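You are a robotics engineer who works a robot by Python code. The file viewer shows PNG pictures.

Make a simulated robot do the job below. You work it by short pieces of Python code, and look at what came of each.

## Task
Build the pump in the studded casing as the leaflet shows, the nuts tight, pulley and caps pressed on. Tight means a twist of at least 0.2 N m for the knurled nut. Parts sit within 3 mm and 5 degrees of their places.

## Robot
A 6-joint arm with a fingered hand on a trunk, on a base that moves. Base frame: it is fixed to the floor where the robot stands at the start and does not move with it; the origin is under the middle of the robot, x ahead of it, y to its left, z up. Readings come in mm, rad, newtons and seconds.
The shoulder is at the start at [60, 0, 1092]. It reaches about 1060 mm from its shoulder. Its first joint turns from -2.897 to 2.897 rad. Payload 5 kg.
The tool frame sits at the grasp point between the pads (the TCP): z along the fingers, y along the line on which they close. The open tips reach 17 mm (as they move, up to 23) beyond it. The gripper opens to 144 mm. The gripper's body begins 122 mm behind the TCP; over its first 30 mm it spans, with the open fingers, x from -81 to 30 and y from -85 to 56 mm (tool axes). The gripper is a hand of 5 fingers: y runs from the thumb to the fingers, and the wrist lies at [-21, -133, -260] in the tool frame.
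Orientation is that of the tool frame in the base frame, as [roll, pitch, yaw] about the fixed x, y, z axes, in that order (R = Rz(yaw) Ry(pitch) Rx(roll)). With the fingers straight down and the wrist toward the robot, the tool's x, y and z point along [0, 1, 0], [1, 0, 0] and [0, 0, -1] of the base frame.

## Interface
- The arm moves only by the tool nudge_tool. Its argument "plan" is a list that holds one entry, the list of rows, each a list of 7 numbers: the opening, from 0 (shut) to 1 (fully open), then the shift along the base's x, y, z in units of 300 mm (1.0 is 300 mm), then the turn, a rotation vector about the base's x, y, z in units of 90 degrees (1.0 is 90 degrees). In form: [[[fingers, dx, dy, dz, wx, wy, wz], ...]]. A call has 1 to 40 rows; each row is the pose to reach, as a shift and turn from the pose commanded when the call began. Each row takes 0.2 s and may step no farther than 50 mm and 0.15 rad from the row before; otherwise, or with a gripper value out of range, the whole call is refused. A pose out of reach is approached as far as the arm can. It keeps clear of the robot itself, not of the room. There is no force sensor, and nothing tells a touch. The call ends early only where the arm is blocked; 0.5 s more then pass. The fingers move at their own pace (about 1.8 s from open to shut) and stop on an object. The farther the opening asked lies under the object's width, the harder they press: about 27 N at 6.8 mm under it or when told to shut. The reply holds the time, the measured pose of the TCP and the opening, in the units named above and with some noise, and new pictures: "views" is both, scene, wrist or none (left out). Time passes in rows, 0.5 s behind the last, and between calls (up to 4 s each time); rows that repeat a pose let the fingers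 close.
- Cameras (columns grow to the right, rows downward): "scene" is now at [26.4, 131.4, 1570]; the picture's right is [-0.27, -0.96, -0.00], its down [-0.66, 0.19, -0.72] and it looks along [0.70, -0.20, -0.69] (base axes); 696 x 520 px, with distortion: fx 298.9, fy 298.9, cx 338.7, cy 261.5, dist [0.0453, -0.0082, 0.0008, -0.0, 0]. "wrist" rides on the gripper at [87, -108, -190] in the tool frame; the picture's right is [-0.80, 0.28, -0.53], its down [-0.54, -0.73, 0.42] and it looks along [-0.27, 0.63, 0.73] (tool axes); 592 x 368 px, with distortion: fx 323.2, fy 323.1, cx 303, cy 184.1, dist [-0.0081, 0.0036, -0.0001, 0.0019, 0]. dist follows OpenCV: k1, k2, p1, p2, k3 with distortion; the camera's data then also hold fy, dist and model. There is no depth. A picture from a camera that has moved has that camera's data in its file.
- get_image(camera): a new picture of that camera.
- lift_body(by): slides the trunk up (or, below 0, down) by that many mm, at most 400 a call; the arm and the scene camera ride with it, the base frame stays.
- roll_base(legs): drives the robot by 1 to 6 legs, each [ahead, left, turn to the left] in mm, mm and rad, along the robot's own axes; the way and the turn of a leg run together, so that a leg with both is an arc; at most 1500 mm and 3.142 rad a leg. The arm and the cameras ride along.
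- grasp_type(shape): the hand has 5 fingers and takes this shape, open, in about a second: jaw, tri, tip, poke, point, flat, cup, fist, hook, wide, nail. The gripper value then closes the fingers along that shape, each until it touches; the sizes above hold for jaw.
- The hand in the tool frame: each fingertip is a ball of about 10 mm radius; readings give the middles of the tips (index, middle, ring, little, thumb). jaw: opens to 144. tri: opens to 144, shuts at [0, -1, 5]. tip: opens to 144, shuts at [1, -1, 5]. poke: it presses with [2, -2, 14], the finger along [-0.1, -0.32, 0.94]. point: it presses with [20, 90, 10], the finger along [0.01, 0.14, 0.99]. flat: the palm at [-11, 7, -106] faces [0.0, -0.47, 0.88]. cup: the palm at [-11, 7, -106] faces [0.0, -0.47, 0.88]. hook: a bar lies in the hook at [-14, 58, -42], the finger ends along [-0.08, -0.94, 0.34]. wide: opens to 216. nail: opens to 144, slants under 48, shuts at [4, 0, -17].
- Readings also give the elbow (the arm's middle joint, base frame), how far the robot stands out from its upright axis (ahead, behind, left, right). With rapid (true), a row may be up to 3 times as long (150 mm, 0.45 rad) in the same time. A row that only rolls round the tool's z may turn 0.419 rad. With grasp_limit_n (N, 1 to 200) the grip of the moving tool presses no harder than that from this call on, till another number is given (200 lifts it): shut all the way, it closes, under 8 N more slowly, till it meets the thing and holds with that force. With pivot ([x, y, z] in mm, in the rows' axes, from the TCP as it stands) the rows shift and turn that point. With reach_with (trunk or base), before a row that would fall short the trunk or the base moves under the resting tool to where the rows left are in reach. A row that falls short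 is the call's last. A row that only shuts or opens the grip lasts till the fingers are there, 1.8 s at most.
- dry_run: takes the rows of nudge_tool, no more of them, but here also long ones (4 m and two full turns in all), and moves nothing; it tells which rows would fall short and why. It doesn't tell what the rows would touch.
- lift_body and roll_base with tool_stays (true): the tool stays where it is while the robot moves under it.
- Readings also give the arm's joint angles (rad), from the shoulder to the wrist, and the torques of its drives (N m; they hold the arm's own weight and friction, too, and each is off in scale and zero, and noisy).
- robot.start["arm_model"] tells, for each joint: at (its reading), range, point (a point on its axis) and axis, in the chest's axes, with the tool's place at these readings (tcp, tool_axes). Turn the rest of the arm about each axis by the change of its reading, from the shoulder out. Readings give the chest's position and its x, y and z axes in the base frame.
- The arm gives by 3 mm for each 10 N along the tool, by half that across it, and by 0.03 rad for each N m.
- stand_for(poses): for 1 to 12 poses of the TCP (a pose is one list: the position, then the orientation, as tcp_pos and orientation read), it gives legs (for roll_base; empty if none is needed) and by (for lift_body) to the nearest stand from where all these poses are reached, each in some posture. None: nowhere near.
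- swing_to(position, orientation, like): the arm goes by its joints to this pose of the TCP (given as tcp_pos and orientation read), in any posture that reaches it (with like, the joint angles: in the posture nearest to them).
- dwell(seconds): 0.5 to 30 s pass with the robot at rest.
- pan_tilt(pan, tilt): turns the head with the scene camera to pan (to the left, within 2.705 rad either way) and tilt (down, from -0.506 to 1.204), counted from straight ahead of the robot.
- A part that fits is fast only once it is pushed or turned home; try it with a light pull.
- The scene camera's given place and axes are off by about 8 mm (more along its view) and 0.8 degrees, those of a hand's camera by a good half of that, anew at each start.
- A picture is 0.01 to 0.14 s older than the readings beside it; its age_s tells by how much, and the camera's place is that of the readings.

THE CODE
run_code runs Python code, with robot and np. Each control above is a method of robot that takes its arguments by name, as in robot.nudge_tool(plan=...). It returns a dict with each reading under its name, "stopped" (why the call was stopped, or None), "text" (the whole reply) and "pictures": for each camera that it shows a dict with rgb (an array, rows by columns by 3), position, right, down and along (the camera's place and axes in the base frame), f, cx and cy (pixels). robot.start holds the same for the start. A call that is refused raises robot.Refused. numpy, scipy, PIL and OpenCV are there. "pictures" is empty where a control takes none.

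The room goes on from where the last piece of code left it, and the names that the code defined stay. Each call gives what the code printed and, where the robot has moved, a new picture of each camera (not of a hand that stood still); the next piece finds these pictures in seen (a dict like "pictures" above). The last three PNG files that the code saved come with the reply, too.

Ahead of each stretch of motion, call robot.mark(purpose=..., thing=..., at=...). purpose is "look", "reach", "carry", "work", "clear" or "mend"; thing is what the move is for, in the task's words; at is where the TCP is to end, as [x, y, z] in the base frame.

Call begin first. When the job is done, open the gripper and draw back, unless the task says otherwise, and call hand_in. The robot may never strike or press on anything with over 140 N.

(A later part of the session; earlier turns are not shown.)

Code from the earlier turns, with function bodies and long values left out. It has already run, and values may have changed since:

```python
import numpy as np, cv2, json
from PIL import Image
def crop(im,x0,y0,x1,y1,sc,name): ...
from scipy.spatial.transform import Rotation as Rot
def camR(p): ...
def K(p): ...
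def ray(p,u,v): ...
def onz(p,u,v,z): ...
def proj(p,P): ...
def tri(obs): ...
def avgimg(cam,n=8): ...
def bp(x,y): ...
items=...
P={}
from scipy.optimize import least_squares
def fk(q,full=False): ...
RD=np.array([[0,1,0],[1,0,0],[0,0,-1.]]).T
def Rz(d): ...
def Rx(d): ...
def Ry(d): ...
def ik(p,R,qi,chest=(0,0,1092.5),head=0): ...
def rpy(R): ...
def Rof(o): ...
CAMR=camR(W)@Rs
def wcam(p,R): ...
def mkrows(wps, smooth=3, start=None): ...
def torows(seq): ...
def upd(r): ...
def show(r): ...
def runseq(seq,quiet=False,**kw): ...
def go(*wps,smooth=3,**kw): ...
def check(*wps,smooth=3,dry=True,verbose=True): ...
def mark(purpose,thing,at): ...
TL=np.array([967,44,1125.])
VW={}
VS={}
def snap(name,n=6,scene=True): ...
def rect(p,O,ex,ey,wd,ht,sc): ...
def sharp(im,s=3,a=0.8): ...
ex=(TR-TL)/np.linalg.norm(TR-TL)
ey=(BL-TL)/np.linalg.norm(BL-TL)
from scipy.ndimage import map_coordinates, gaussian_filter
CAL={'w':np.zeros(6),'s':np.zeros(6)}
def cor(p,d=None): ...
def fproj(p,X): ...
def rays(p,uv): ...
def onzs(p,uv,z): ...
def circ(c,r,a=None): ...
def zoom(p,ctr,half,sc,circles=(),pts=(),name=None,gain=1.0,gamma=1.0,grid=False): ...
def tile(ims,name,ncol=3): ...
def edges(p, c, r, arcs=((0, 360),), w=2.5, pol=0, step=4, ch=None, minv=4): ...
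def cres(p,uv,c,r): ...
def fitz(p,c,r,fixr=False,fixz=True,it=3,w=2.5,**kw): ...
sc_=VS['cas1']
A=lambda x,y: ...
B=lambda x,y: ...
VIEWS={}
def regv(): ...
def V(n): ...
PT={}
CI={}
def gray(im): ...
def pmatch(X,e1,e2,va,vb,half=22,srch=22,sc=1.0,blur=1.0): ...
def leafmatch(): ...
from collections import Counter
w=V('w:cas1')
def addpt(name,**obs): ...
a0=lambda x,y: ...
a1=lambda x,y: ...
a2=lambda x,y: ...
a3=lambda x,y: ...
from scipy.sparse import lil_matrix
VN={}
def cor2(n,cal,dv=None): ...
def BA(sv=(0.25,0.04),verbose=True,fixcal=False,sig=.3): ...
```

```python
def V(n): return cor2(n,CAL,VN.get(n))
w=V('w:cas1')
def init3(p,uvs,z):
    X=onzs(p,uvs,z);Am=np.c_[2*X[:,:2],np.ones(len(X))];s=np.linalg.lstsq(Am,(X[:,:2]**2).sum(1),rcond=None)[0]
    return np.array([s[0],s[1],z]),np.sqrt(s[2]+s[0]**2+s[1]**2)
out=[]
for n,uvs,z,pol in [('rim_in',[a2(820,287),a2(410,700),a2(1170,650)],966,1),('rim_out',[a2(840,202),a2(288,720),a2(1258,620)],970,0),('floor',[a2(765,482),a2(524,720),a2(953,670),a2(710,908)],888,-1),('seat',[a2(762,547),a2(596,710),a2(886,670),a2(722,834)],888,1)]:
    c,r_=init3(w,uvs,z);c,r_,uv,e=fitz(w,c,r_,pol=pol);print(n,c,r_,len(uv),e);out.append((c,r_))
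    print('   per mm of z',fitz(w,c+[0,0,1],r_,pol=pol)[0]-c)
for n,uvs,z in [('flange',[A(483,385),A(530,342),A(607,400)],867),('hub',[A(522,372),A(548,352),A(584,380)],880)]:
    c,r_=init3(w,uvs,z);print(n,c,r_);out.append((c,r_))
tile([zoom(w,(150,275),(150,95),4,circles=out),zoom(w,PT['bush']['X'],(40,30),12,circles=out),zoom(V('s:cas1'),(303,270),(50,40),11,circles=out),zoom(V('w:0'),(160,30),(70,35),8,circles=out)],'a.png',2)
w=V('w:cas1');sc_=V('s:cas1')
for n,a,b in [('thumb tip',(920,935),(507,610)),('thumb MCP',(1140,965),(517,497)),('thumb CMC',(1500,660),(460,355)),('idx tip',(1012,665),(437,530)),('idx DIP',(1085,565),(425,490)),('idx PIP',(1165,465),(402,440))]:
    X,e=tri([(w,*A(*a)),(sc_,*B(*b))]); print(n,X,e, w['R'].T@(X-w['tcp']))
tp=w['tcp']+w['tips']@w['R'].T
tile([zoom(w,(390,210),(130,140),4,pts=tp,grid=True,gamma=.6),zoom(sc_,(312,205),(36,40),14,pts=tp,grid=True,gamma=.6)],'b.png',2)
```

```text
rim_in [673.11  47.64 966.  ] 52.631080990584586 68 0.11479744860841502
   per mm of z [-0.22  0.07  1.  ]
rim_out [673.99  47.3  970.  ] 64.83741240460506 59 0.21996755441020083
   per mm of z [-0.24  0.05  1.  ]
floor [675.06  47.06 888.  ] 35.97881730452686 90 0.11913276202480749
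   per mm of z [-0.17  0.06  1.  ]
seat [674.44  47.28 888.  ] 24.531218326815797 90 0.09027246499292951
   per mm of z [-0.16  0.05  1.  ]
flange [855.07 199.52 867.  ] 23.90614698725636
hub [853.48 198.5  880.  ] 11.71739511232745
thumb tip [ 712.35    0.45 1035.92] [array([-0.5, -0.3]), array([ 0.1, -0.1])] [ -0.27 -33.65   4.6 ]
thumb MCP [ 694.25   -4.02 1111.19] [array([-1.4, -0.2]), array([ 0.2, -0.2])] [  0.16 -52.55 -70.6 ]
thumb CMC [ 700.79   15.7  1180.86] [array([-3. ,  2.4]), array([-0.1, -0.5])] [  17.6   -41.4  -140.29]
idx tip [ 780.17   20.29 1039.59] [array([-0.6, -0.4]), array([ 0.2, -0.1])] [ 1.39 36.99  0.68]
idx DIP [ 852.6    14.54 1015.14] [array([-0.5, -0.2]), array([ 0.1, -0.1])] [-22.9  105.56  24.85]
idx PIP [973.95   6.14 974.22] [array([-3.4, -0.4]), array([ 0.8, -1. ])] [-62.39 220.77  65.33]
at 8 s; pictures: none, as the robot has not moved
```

View /workdir/runs/start0/a.png

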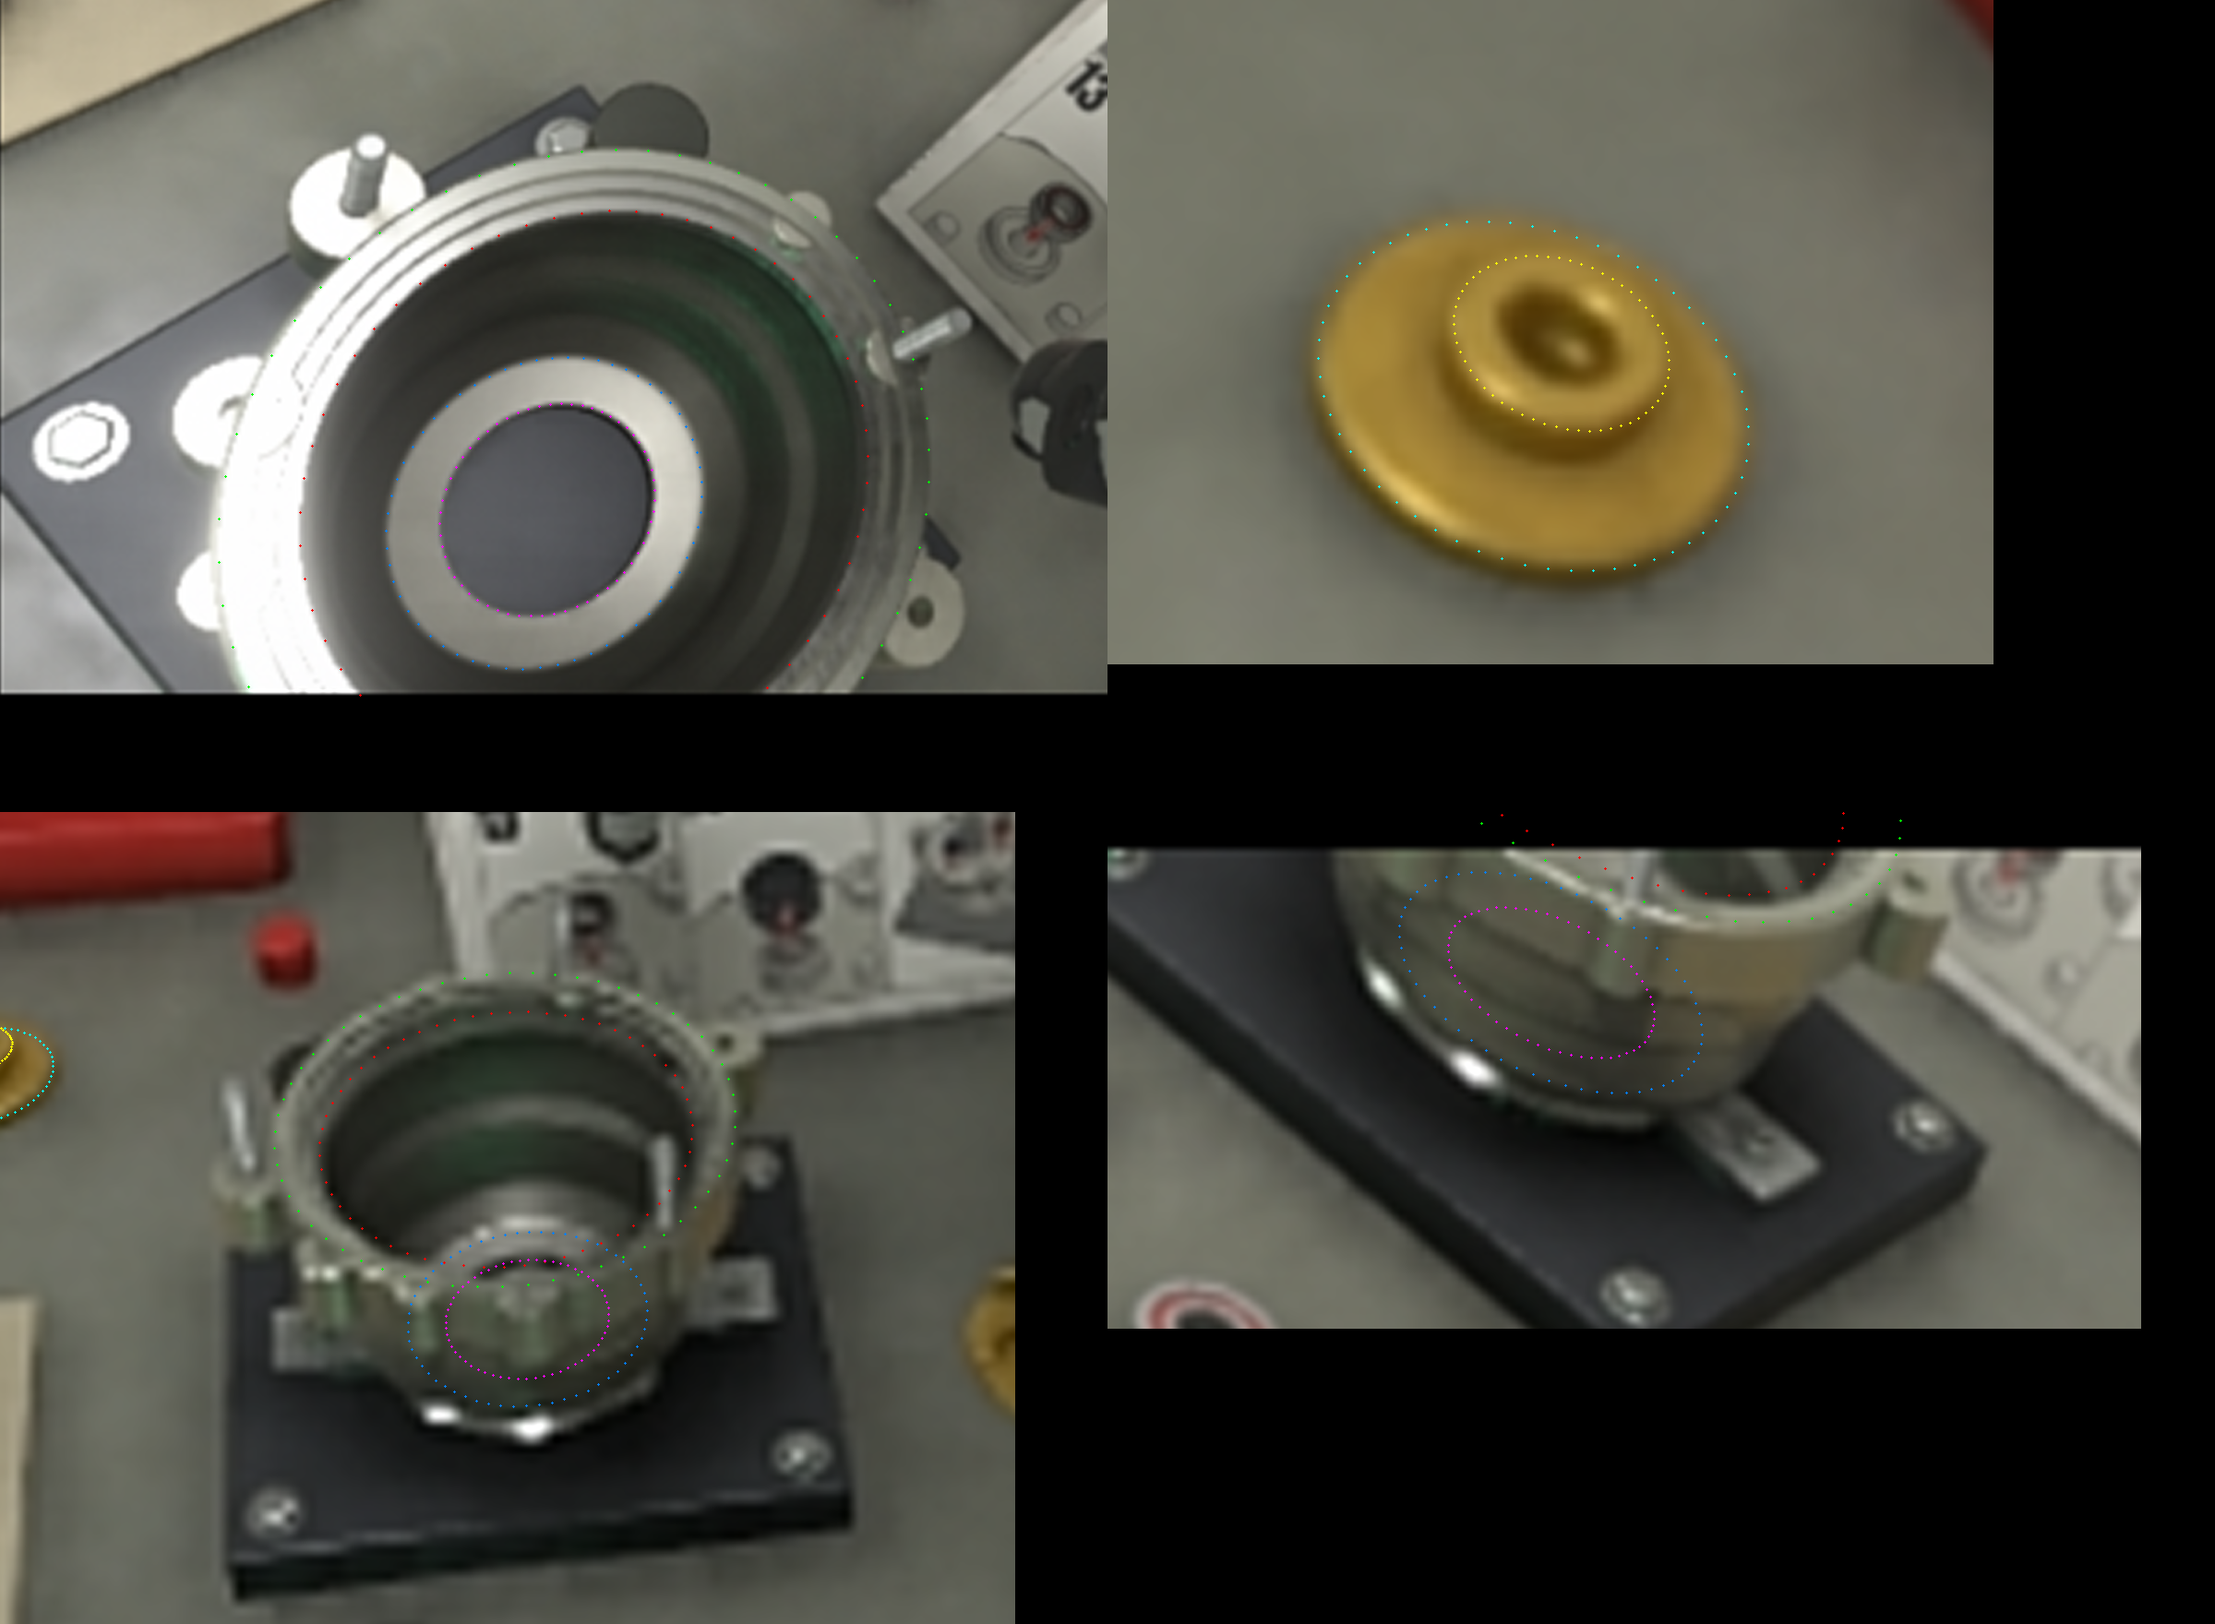

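View /workdir/runs/start0/b.png

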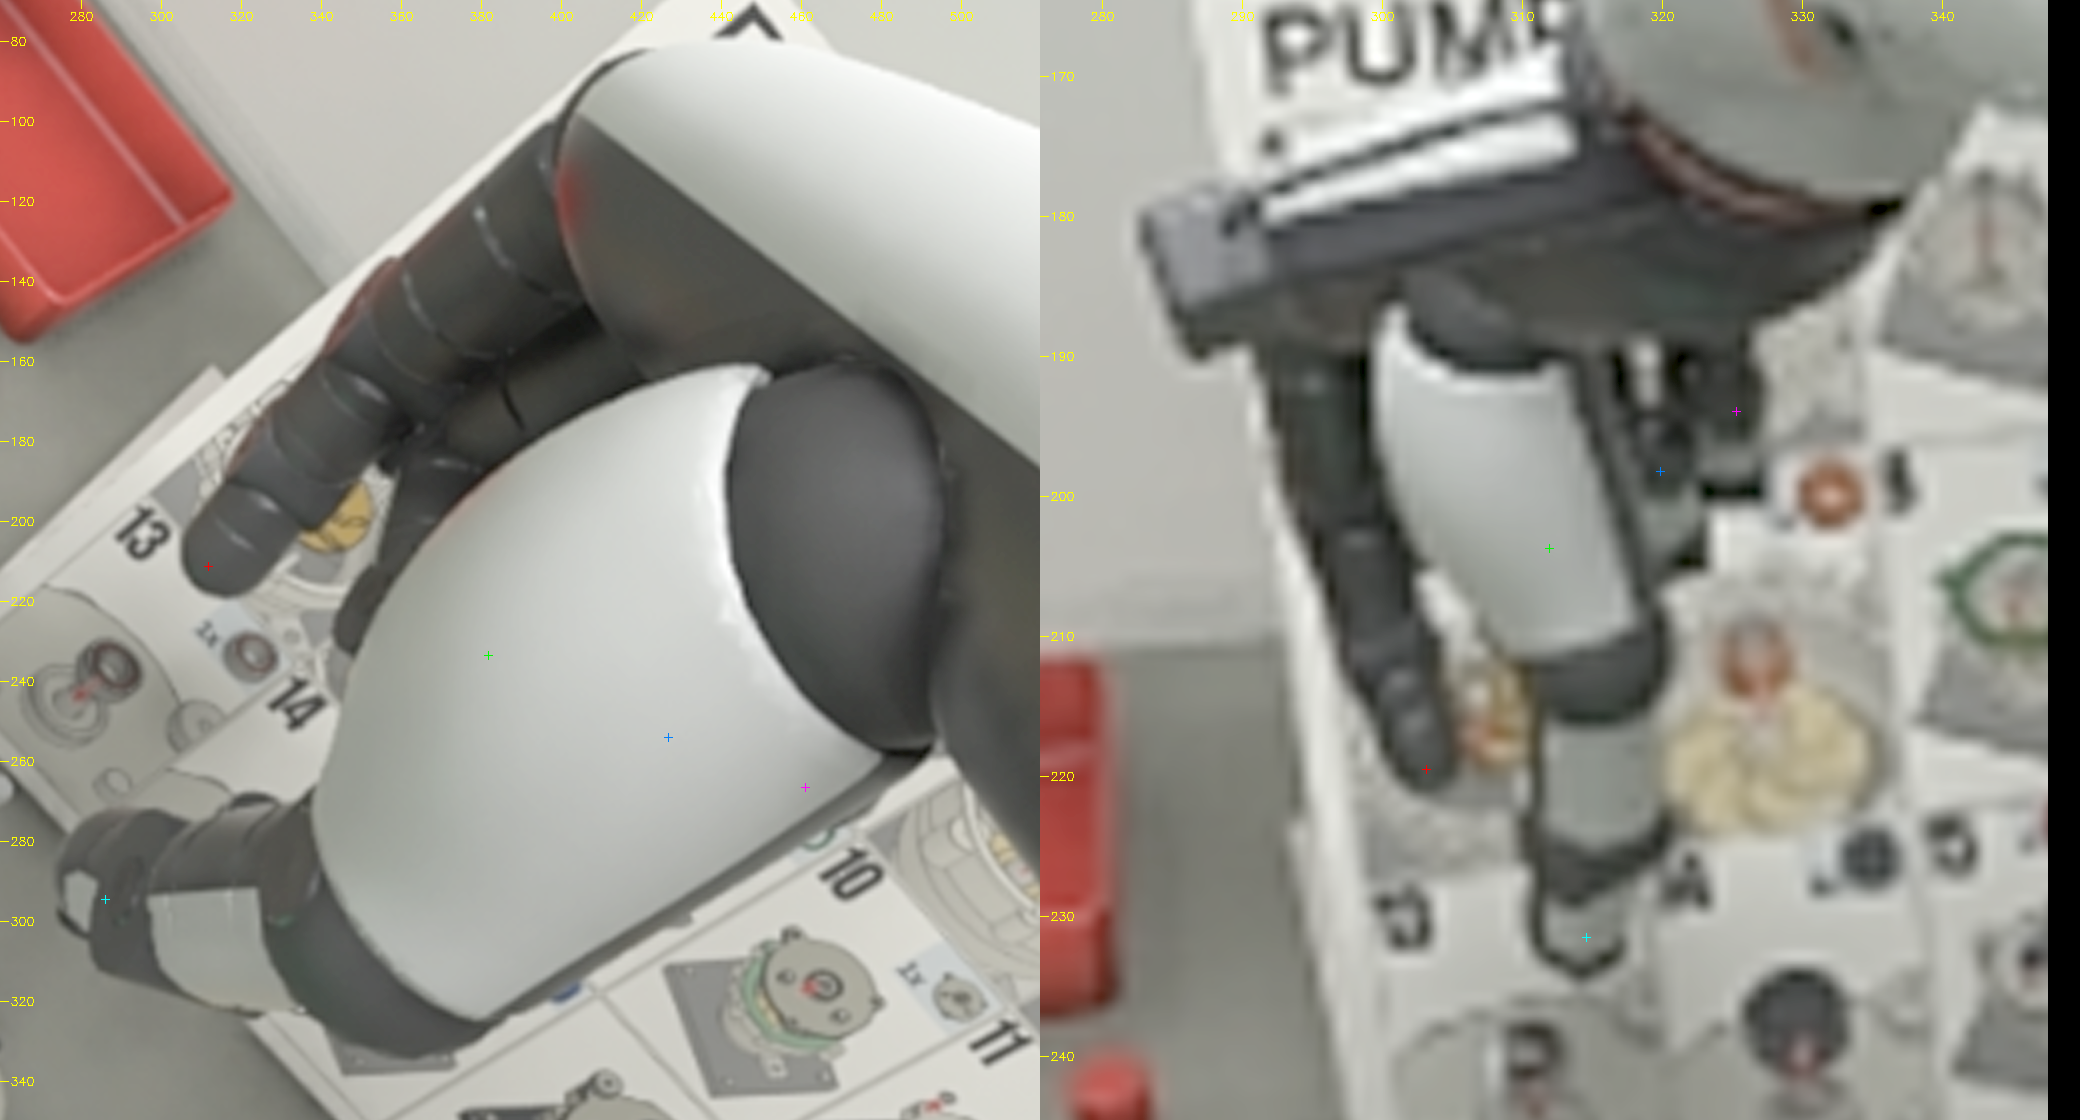

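```python
def toolcam(p):
    d=dict(p);R=p['R'];d['position']=R.T@(p['position']-p['tcp']);M=camR(p)@R;d['right'],d['down'],d['along']=M;return d
wt=toolcam(V('w:cas1'))
b4=lambda x,y:(260+(x+.5)/4-.5,70+(y+.5)/4-.5)
for x1 in (5,10,15):
  print('MCP x',x1)
  for n,uv,wd in [('tip',b4(228,550),92),('DIP',b4(300,445),115),('PIP',b4(395,335),150),('prox',b4(520,245),175)]:
    d=rays(wt,[uv])[0];o=wt['position'];k=(x1-1)/90
    t=(1+6*k-k*o[2]-o[0])/(d[0]+k*d[2]);X=o+t*d;print('  ',n,X,'width',round(wd/4*t/323,1))
so=toolcam(V('s:tipopen'));wo=toolcam(V('w:tipopen'))
print(so['position'],toolcam(V('s:cas1'))['position'])
tile([zoom(wo,(380,170),(90,100),4.5,pts=wo['tips'],grid=True,gamma=.55),zoom(so,(418,175),(35,42),11,pts=so['tips'],grid=True,gamma=.55)],'b.png',2)
```

```text
MCP x 5
   tip [ 1.34 35.9  -1.63] width 18.2
   DIP [  2.13  53.59 -19.42] width 22.7
   PIP [  3.28  65.95 -45.37] width 28.6
   prox [  4.78  62.4  -79.11] width 30.4
MCP x 10
   tip [ 1.88 34.99 -2.77] width 18.1
   DIP [  3.88  50.25 -22.83] width 22.2
   PIP [  6.71  58.84 -51.1 ] width 27.5
   prox [ 10.22  51.14 -86.2 ] width 28.5
MCP x 15
   tip [ 2.61 33.75 -4.33] width 18.0
   DIP [  6.18  45.87 -27.3 ] width 21.6
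   PIP [ 11.    49.94 -58.26] width 26.0
   prox [ 16.65  37.83 -94.59] width 26.2
[ 542.36 -401.25 -705.46] [ 292.73 -650.13 -516.82]
at 8 s; pictures: b.png
```

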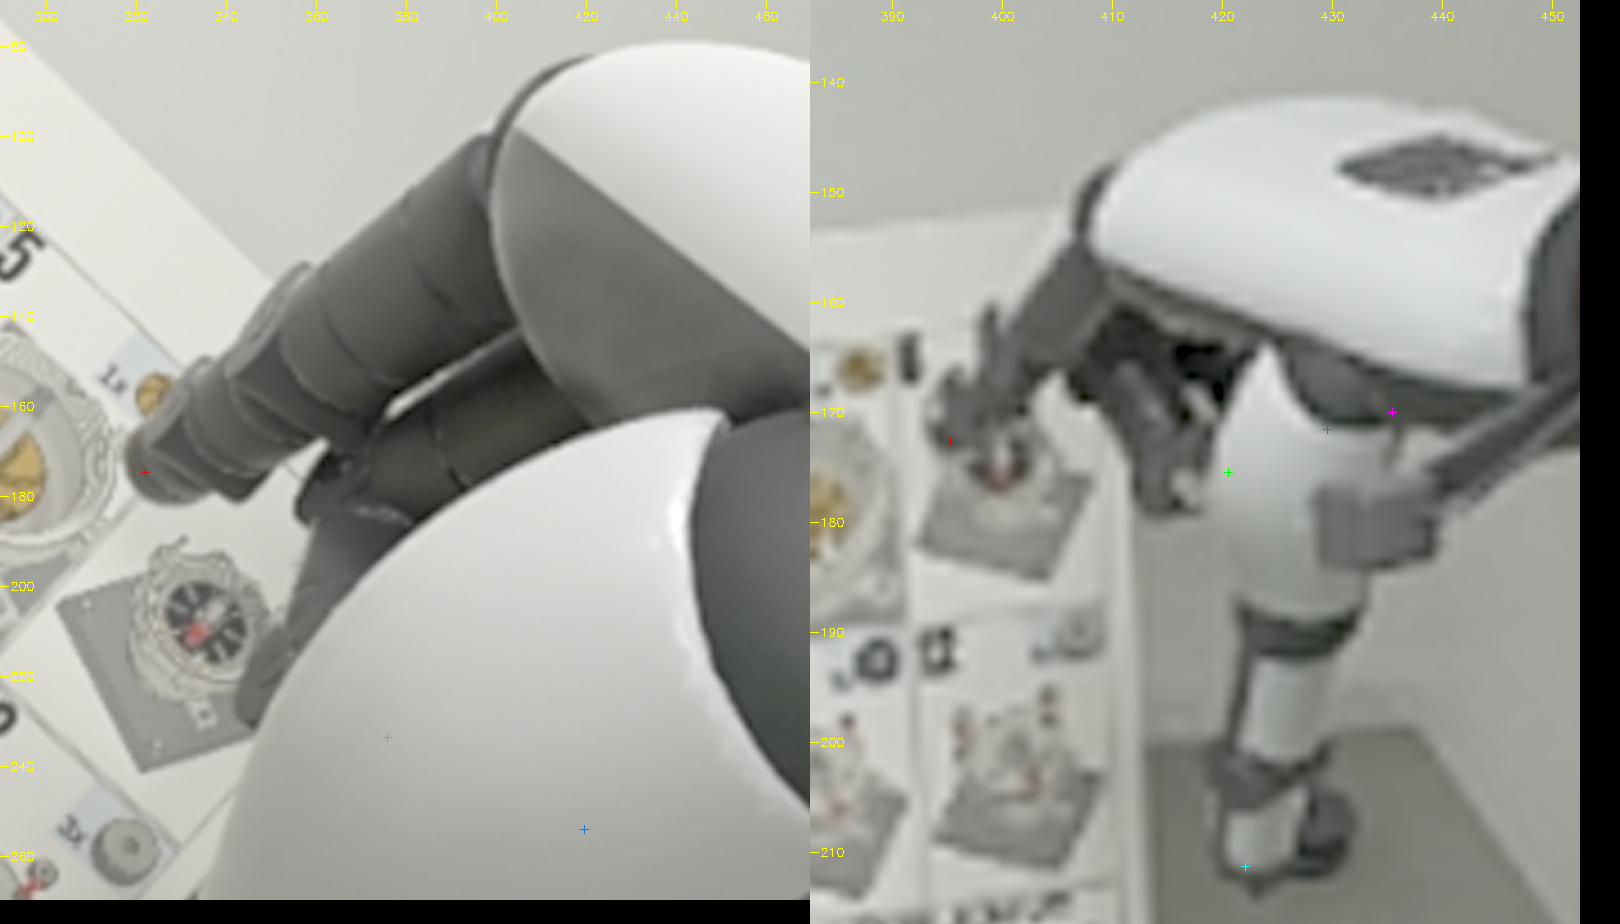

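```python
def Rg(yaw,ty=0,tx=0): return Rz(yaw)@RD@Rx(tx)@Ry(ty)
GP=np.array([0.4,0,5.2])
s0=V('s:0')
for n,(x,y,z) in items.items(): P[n]=onz(s0,*bp(x,y),z+18)
print({k:np.round(v).tolist() for k,v in P.items()})
Rb=Rg(35,-10,-2.5)
pb=np.array([853.5,198.5,925])-Rb@GP
Q=check((np.array([830,150,1030.]),Rg(30,-7,-2),0.3),(pb,Rb,0.26,35))
print(ik([674,47,935],Rg(60,-10,-2.5),Q[-1]))
mark('reach','bush',pb)
r=go((np.array([830,150,1030.]),Rg(30,-7,-2),0.3),(pb,Rb,0.26,35));print(r['fingertips'])
snap('bush1');regv();w=V('w:bush1')
tile([zoom(w,PT['bush']['X'],(70,60),7,circles=out[4:],pts=w['tcp']+w['tips']@w['R'].T),zoom(V('s:bush1'),PT['bush']['X']+[0,0,60],(50,52),8)],'a.png',2)
```

```text
{'bush': [853.0, 199.0, 870.0], 'nutL': [828.0, 314.0, 873.0], 'nutM': [567.0, 107.0, 873.0], 'nutR': [667.0, -494.0, 873.0], 'bearing': [530.0, 37.0, 871.0], 'blue': [537.0, -91.0, 878.0], 'red': [886.0, 91.0, 878.0], 'orange': [498.0, -243.0, 873.0], 'imp1': [640.0, -120.0, 866.0], 'imp2': [794.0, -505.0, 866.0], 'disc': [489.0, -445.0, 866.0], 'cover': [655.0, -301.0, 868.0], 'pulley': [946.0, -515.0, 880.0], 'shaftfoot': [719.0, 234.0, 868.0], 'thrust': [670.0, 240.0, 878.0], 'w1': [621.0, 254.0, 876.0], 'w2': [580.0, 288.0, 876.0], 'w3': [574.0, 232.0, 876.0], 'gasket': [664.0, 382.0, 878.0], 'base_fl': [617.0, 146.0, 863.0], 'base_fr': [590.0, -32.0, 863.0], 'tab_FL': [552.0, 664.0, 863.0], 'tab_FR': [391.0, -509.0, 863.0], 'tab_BR': [1010.0, -606.0, 863.0], 'tab_BL': [1170.0, 582.0, 863.0], 'leaf_BR': [789.0, -385.0, 863.0], 'board_FL': [584.0, 482.0, 863.0], 'board_BR': [747.0, 192.0, 863.0], 'board_FR': [546.0, 217.0, 863.0], 'tray_FL': [958.0, 232.0, 863.0], 'tray_FR': [932.0, 86.0, 863.0]}
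rows 10 maxerr 0.0 qend [-0.2   0.8   0.    1.18  0.13  0.56 -0.8 ] min|q6| 0.56 maxdq [0.06 0.07 0.   0.09 0.03 0.05 0.01]
every row is in reach
fingertips at the last pose, as now bent (base frame): [[882.0, 219.0, 926.0], [845.0, 194.0, 998.0], [853.0, 175.0, 1013.0], [861.0, 161.0, 1025.0], [824.0, 178.0, 924.0]]
(array([ 0.13,  0.4 ,  0.  ,  1.82,  0.73,  0.83, -2.12]), np.float64(4.1532146848217527e-13))
t 10.6 stop None tcp [854.2 199.4 931.4] err [1.18 0.61 1.21] rerr [-0.15  0.15 -0.26] gap 39.5 q [-0.2   0.8   0.    1.18  0.12  0.56 -0.79] tq [  0.23 -32.4    0.48 -14.18   0.62  -2.81   0.02]
[[0.8, 27.9, 6.3], [-12.2, -5.5, -67.1], [-35.2, -9.8, -79.4], [-52.0, -12.2, -88.6], [-0.1, -30.4, 3.6]]
at 11 s; pictures: scene, wrist, a.png
```

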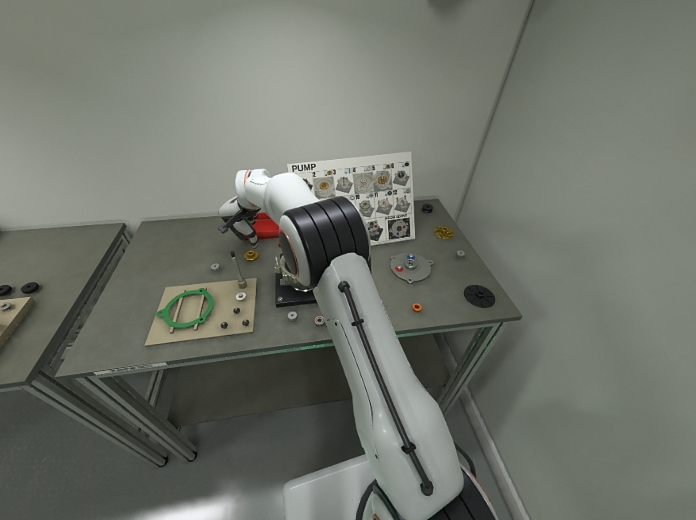

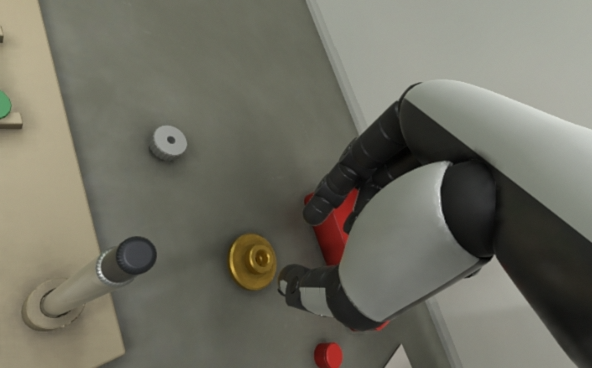

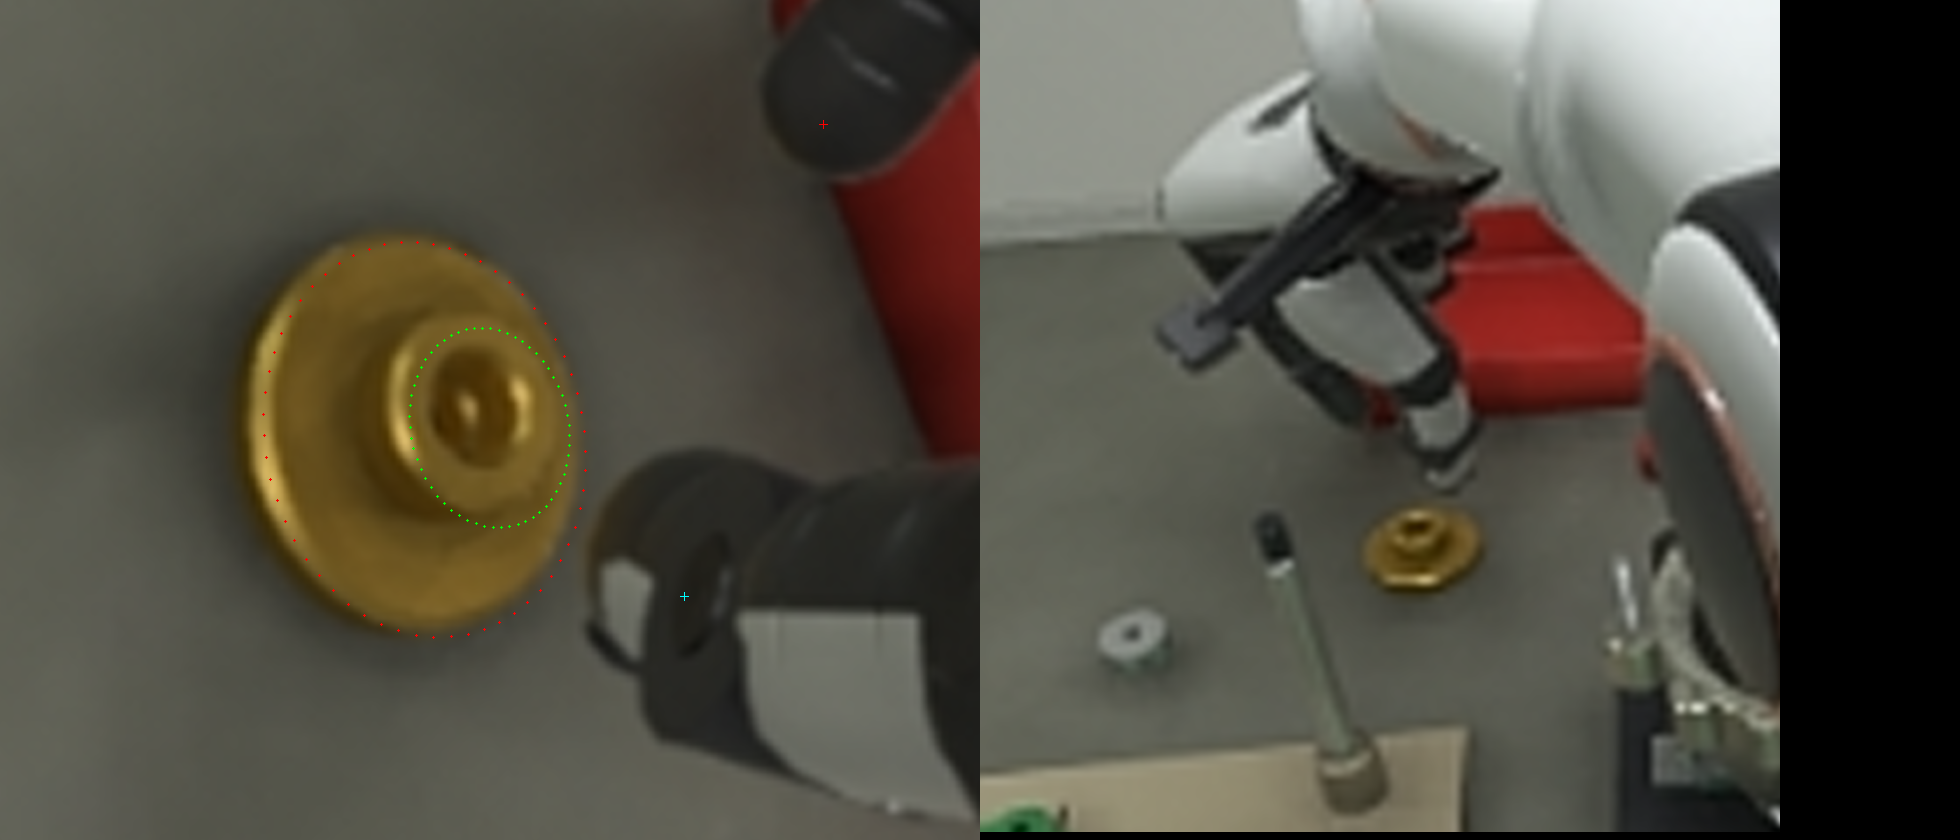

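```python
def orth(M):
    U,_,Vt=np.linalg.svd(M);return U@Vt
for k,v in VW.items():
    M=orth(camR(v))
    print(k,'meas',v['R'].T@(v['position']-v['tcp']),np.degrees(Rot.from_matrix((M@v['R']).T@orth(CAMR)).as_rotvec()),'| cmd',v['cR'].T@(v['position']-v['cp']),np.degrees(Rot.from_matrix((M@v['cR']).T@orth(CAMR)).as_rotvec()))
w=V('w:bush1');c1=V('w:cas1')
tile([zoom(w,(168,143),30,9,grid=True),zoom(w,(133,258),30,9,grid=True),zoom(w,(328,345),30,9,grid=True),zoom(c1,PT['nutL']['X'],30,9,grid=True),zoom(c1,PT['shafttop']['X'],30,9,grid=True),zoom(c1,PT['red']['X'],30,9,grid=True),zoom(w,(110,345),30,9,grid=True),zoom(w,(255,260),30,9,grid=True),zoom(c1,PT['bush']['X'],30,9,grid=True)],'a.png',3)
```

```text
0 meas [  88.41 -109.38 -188.24] [ 0. -0.  0.] | cmd [  88.2 -109.1 -188.5] [ 0.09  0.06 -0.01]
leaf1 meas [  86.71 -107.81 -190.29] [ 0.24 -0.03 -0.09] | cmd [  87.31 -108.42 -189.81] [0.06 0.02 0.03]
tipopen meas [  86.62 -107.75 -190.26] [ 0.23 -0.02 -0.12] | cmd [  87.52 -108.41 -189.71] [ 0.06 -0.02  0.1 ]
cas1 meas [  88.25 -107.46 -189.43] [ 0.18 -0.01 -0.09] | cmd [  87.6  -107.08 -190.3 ] [ 0.39  0.05 -0.06]
bush1 meas [  88.98 -109.17 -187.98] [ 0.13 -0.01 -0.07] | cmd [  89.18 -106.63 -189.49] [ 0.38 -0.05  0.15]
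at 11 s; pictures: a.png
```

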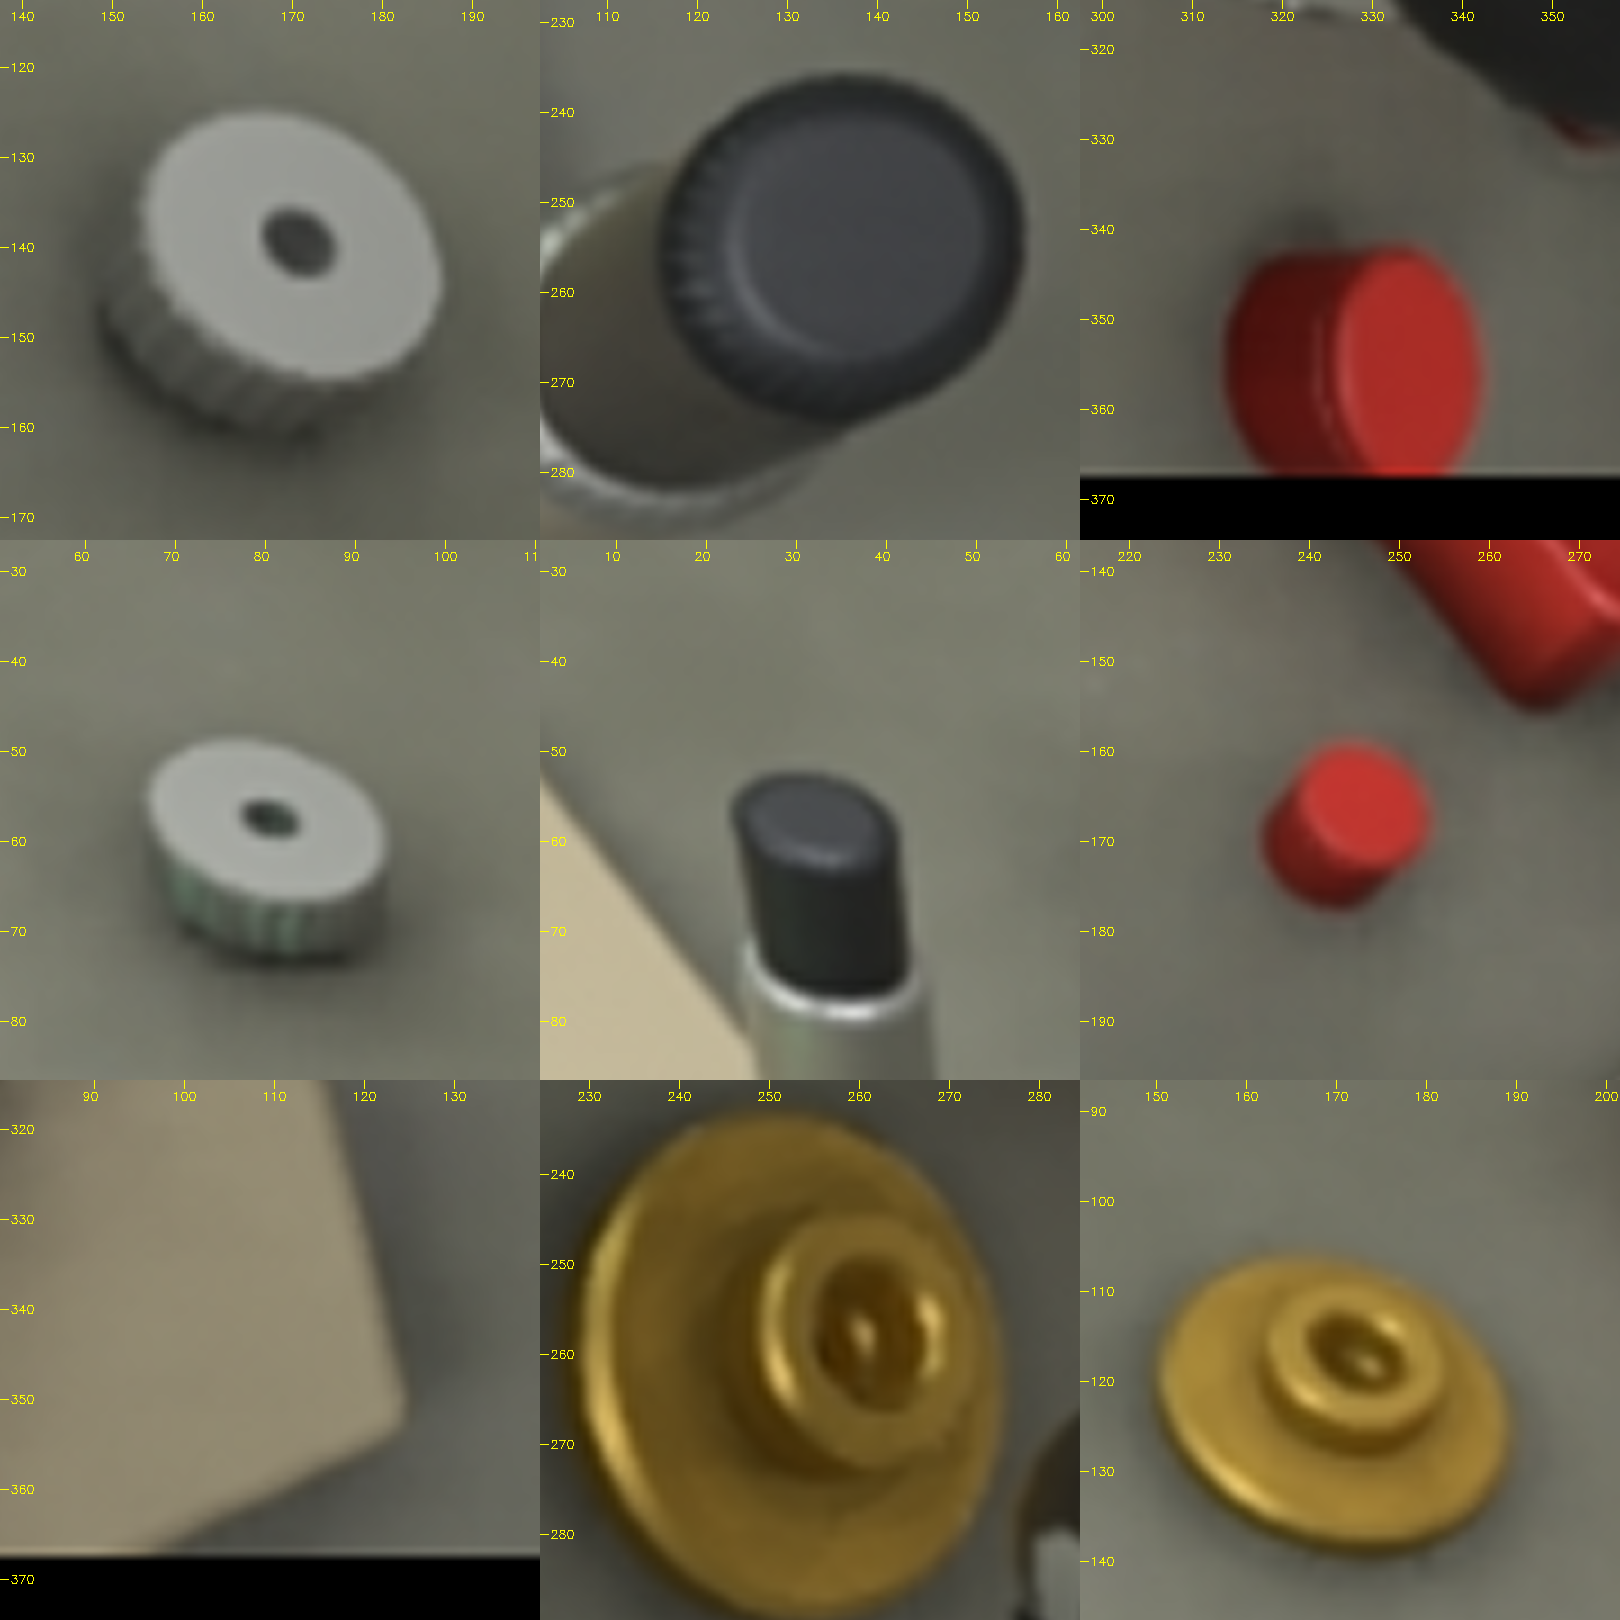

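```python
def addc(name,view,c=None,r=None,w=2.5,show=False,**kw):
    p=V(view)
    if name in CI:
        c=CI[name]['c'] if c is None else c; r=CI[name]['r'] if r is None else r
    c2,r2,uv,e=fitz(p,c,r,w=w,**kw)
    d=CI.setdefault(name,dict(obs={},c=np.array(c2),r=r2));d['obs'][view]=uv
    print(name,view,c2,round(r2,2),len(uv),round(e,2));return c2,r2
def at(view,uv,z): return onz(V(view),*uv,z)
addc('nutL','w:bush1',at('w:bush1',(170.6,139.6),877),15,pol=-1,arcs=((-110,140),));addc('nutL','w:cas1',at('w:cas1',(80.6,57.5),877),15,pol=-1,arcs=((-30,160),))
addc('nutLh','w:bush1',at('w:bush1',(170.6,139.6),877),3.5,pol=1,step=10);addc('nutLh','w:cas1',at('w:cas1',(80.6,57.5),877),3.5,pol=1,step=10)
addc('shtop','w:bush1',at('w:bush1',(137.5,253.7),1008),4,pol=-1);addc('shtop','w:cas1',at('w:cas1',(32.2,57.7),1008),4,pol=-1)
addc('red','w:bush1',at('w:bush1',(334,355),882),10,pol=-1,ch=[1,0,0]);addc('red','w:cas1',at('w:cas1',(246,165.8),882),10,pol=-1,ch=[1,0,0])
addpt('nutL',w_bush1=(170.6,139.6),w_cas1=(80.6,57.5));addpt('shafttop',w_bush1=(137.5,253.7),w_cas1=(32.2,57.7));addpt('boardc',w_bush1=(124.7,353.2));addpt('bush',w_bush1=(261.8,257.5),w_cas1=(172.3,116.8));addpt('red',w_bush1=(334,355),w_cas1=(246,165.8))
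BA(sv=(.5,.08))
```

```text
nutL w:bush1 [821.54 315.75 877.  ] 12.64 63 0.12
nutL w:cas1 [822.84 313.96 877.  ] 12.63 48 0.12
nutLh w:bush1 [821.58 315.82 877.  ] 3.19 36 0.01
nutLh w:cas1 [822.99 313.94 877.  ] 2.97 36 0.02
shtop w:bush1 [ 717.57  235.37 1008.  ] 3.51 90 0.12
shtop w:cas1 [ 718.08  232.32 1008.  ] 3.76 84 0.12
red w:bush1 [879.2   95.87 882.  ] 10.6 64 0.13
red w:cas1 [881.19  92.82 882.  ] 10.24 90 0.14
cost 55.8 927 w [-2.22  4.07 -5.55  0.31 -0.16  0.07] [1.99 1.57 2.47 0.14 0.14 0.15] 
s [ 5.11 -4.7  15.88 -0.01 -0.46 -0.11] [3.09 3.54 2.48 0.21 0.18 0.17]
s:0 [-0.02 -0.01  0.04  0.01  0.02  0.  ]
s:cas1 [ 0.05 -0.02  0.   -0.01 -0.02 -0.  ]
w:0 [ 0.11  0.07 -0.3  -0.04 -0.05  0.03]
w:bush1 [ 0.21  0.16 -0.18  0.02 -0.04  0.  ]
w:cas1 [-0.09 -0.19  0.2   0.03  0.05 -0.01]
w:leaf1 [-0.29  0.07  0.19  0.01  0.03 -0.02]
nutM [562.01 107.26 874.99] [2.75 1.94 3.28] [array([-0.1,  0.1]), array([-0. , -0.1])]
bearing [527.14  37.55 870.53] [2.74 1.94 3.27] [array([-0. ,  0.1]), array([-0. , -0.1])]
boltFR [602.93 -19.43 881.81] [3.07 1.97 3.22] [array([-0.1,  0.1]), array([-0. , -0.5])]
boltBR [720.21 -36.41 884.18] [3.57 2.04 3.2 ] [array([-0.1,  0.1]), array([ 0. , -0.4])]
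ear [689.58 -21.08 967.93] [2.46 1.93 2.37] [array([0.1, 0. ]), array([ 0.1, -0.2]), array([-0.1, -0. ])]
boltFL [622.65 131.16 881.45] [2.38 1.78 2.93] [array([-0., -0.]), array([0., 0.])]
studL [674.69 119.92 998.88] [2.24 1.86 2.76] [array([0., 0.]), array([-0., -0.])]
studB [730.98  16.6  994.66] [3.34 2.2  5.11] [array([ 0.1, -0. ]), array([-0., -0.])]
nutL [821.77 315.26 875.01] [2.91 2.06 3.12] [array([-0.1,  0.2]), array([-0.1,  0.1]), array([0.1, 0. ])]
bush [852.56 199.77 878.64] [2.92 1.97 2.64] [array([-0.3, -0.2]), array([ 0.2, -0.1]), array([-0.2,  0.1])]
red [881.09  92.74 878.32] [3.03 2.08 2.42] [array([-0. , -0.2]), array([ 0., -0.]), array([-0.,  0.])]
shafttop [ 717.75  234.39 1005.93] [2.22 1.83 2.49] [array([-0.2,  0.3]), array([-0.5,  0.2]), array([ 0.2, -0. ])]
boardc [740.91 190.49 865.9 ] [2.53 1.83 2.66] [array([0.4, 0.1]), array([-0. , -0.1]), array([-0.,  0.])]
imp1 [ 638.98 -119.38  879.5 ] [3.4  2.05 3.27] [array([-0.,  0.]), array([ 0., -0.])]
blue [534.09 -90.12 876.98] [2.97 1.99 3.32] [array([-0., -0.]), array([-0.,  0.])]
orange [ 494.77 -243.27  873.08] [3.24 2.25 3.87] [array([0. , 0.2]), array([ 0.1, -0.1])]
disc [ 486.66 -444.79  879.6 ] [4.18 3.7  5.36] [array([-0., -0.]), array([-0.,  0.])]
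covh1 [ 704.64 -263.39  872.46] [4.19 2.38 3.62] [array([ 0. , -0.2]), array([-0.1,  0.1])]
covh2 [ 598.68 -274.19  867.14] [3.78 2.39 3.82] [array([-0. ,  0.6]), array([ 0.1, -0.1])]
nutL [821.88 315.35 874.78] 12.77 [2.96 2.04 3.16 0.14] [0.08, 0.07]
nutLh [822.08 315.49 874.62] 3.15 [2.9  2.02 3.05 0.06] [0.09, 0.13]
shtop [ 718.04  234.43 1005.16] 3.68 [2.22 1.83 2.47 0.04] [0.14, 0.2]
red [880.23  92.72 879.53] 10.49 [2.99 2.06 2.36 0.1 ] [0.26, 0.16]
at 11 s; pictures: none, as the robot has not moved
```

```python
def sil(p,c,prof,n=90):
    # convex outline of a solid of revolution; prof: list of (r,z)
    a=np.linspace(0,2*np.pi,n,endpoint=False)
    uv=np.concatenate([fproj(p,circ([c[0],c[1],z],r,a)) for r,z in prof])
    h=cv2.convexHull(uv.astype(np.float32),returnPoints=False)[:,0];return uv[h]
def polydist(uv,poly):
    a=poly;b=np.roll(poly,-1,0);t=b-a;L=np.linalg.norm(t,axis=1);ok=L>1e-6;a,t,L=a[ok],t[ok],L[ok];n=np.c_[t[:,1],-t[:,0]]/L[:,None]
    n*=np.sign(((a-poly.mean(0))*n).sum(1))[:,None]
    return ((uv[:,None]-a[None])*n[None]).sum(2).max(1)
def siledges(p,poly,w=2.5,ch=None,pol=0,minv=3,keep=None,sp=1.5):
    b=np.roll(poly,-1,0);L=np.r_[0,np.cumsum(np.linalg.norm(b-poly,axis=1))];P2=np.vstack([poly,poly[:1]])
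    s=np.arange(0,L[-1],sp);f=lambda s:np.c_[np.interp(s%L[-1],L,P2[:,0]),np.interp(s%L[-1],L,P2[:,1])]
    uv=f(s);t=f(s+.7)-f(s-.7);n=np.c_[t[:,1],-t[:,0]];n/=np.linalg.norm(n,axis=1)[:,None];n*=np.sign(((uv-poly.mean(0))*n).sum(1))[:,None]
    ss=np.arange(-w-1,w+1.01,.125);XY=uv[:,None]+n[:,None]*ss[None,:,None];im=p['rgb'].astype(float)
    chans=[im[...,k] for k in range(3)] if ch is None else [ch(im) if callable(ch) else im@np.array(ch,float)]
    g=np.array([np.gradient(gaussian_filter(map_coordinates(I,[XY[...,1],XY[...,0]],order=3,mode='nearest'),(0,3)),.125,axis=1) for I in chans])
    g=np.sqrt((g**2).mean(0)) if pol==0 else g[0]*pol
    g=g[:,8:-8];ss=ss[8:-8];k=g.argmax(1);v=g.max(1);H,Wd=im.shape[:2]
    ok=(k>0)&(k<len(ss)-1)&(v>minv)&(uv[:,0]>3)&(uv[:,0]<Wd-4)&(uv[:,1]>3)&(uv[:,1]<H-4)
    E=(uv+n*ss[k][:,None])[ok]
    return E if keep is None else E[keep(E)]
def fitsil(views,model,x0,w=2.5,it=3,**kw):
    x=np.array(x0,float);ps=[V(v) if isinstance(v,str) else v for v in views]
    for i in range(it):
        E=[siledges(p,sil(p,*model(x)),w=w if i==0 else 1.5,**kw) for p in ps]
        s=least_squares(lambda x:np.concatenate([polydist(e,sil(p,*model(x))) for p,e in zip(ps,E)]),x,loss='cauchy',f_scale=.3,diff_step=None,x_scale=1.0);x=s.x
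    print('fit',x,'n',[len(e) for e in E],'med',round(np.median(np.abs(s.fun)),2));return x,E
brass=lambda im:200*(im[...,0]-im[...,2])/(im.sum(2)/3+20)
x,E=fitsil(['w:bush1','w:cas1'],lambda x:(x[:2],[(x[2],x[3]),(x[2],x[4])]),[852.6,199.8,24,863,866],ch=[1,0,-1],pol=-1)
bc=x[:2]
cs=[([*bc,x[3]],x[2]),([*bc,x[4]],x[2]),([*bc,878],12),([*bc,867],12),([*bc,878],6.5)]
w=V('w:bush1');c1=V('w:cas1')
tile([zoom(w,[*bc,872],32,14,circles=cs,gamma=.8),zoom(c1,[*bc,872],32,14,circles=cs)],'a.png',2)
x,E=fitsil(['w:bush1','w:cas1'],lambda x:(x[:2],[(x[2],x[3]),(x[2],x[4])]),[880.2,92.7,10.4,863,879],ch=[1,-1,0],pol=-1)
```

```text
fit [852.51 199.57  23.76 865.92 867.57] n [109, 75] med 0.13
fit [881.47  92.43   9.94 862.22 878.53] n [43, 38] med 0.12
at 11 s; pictures: a.png
```

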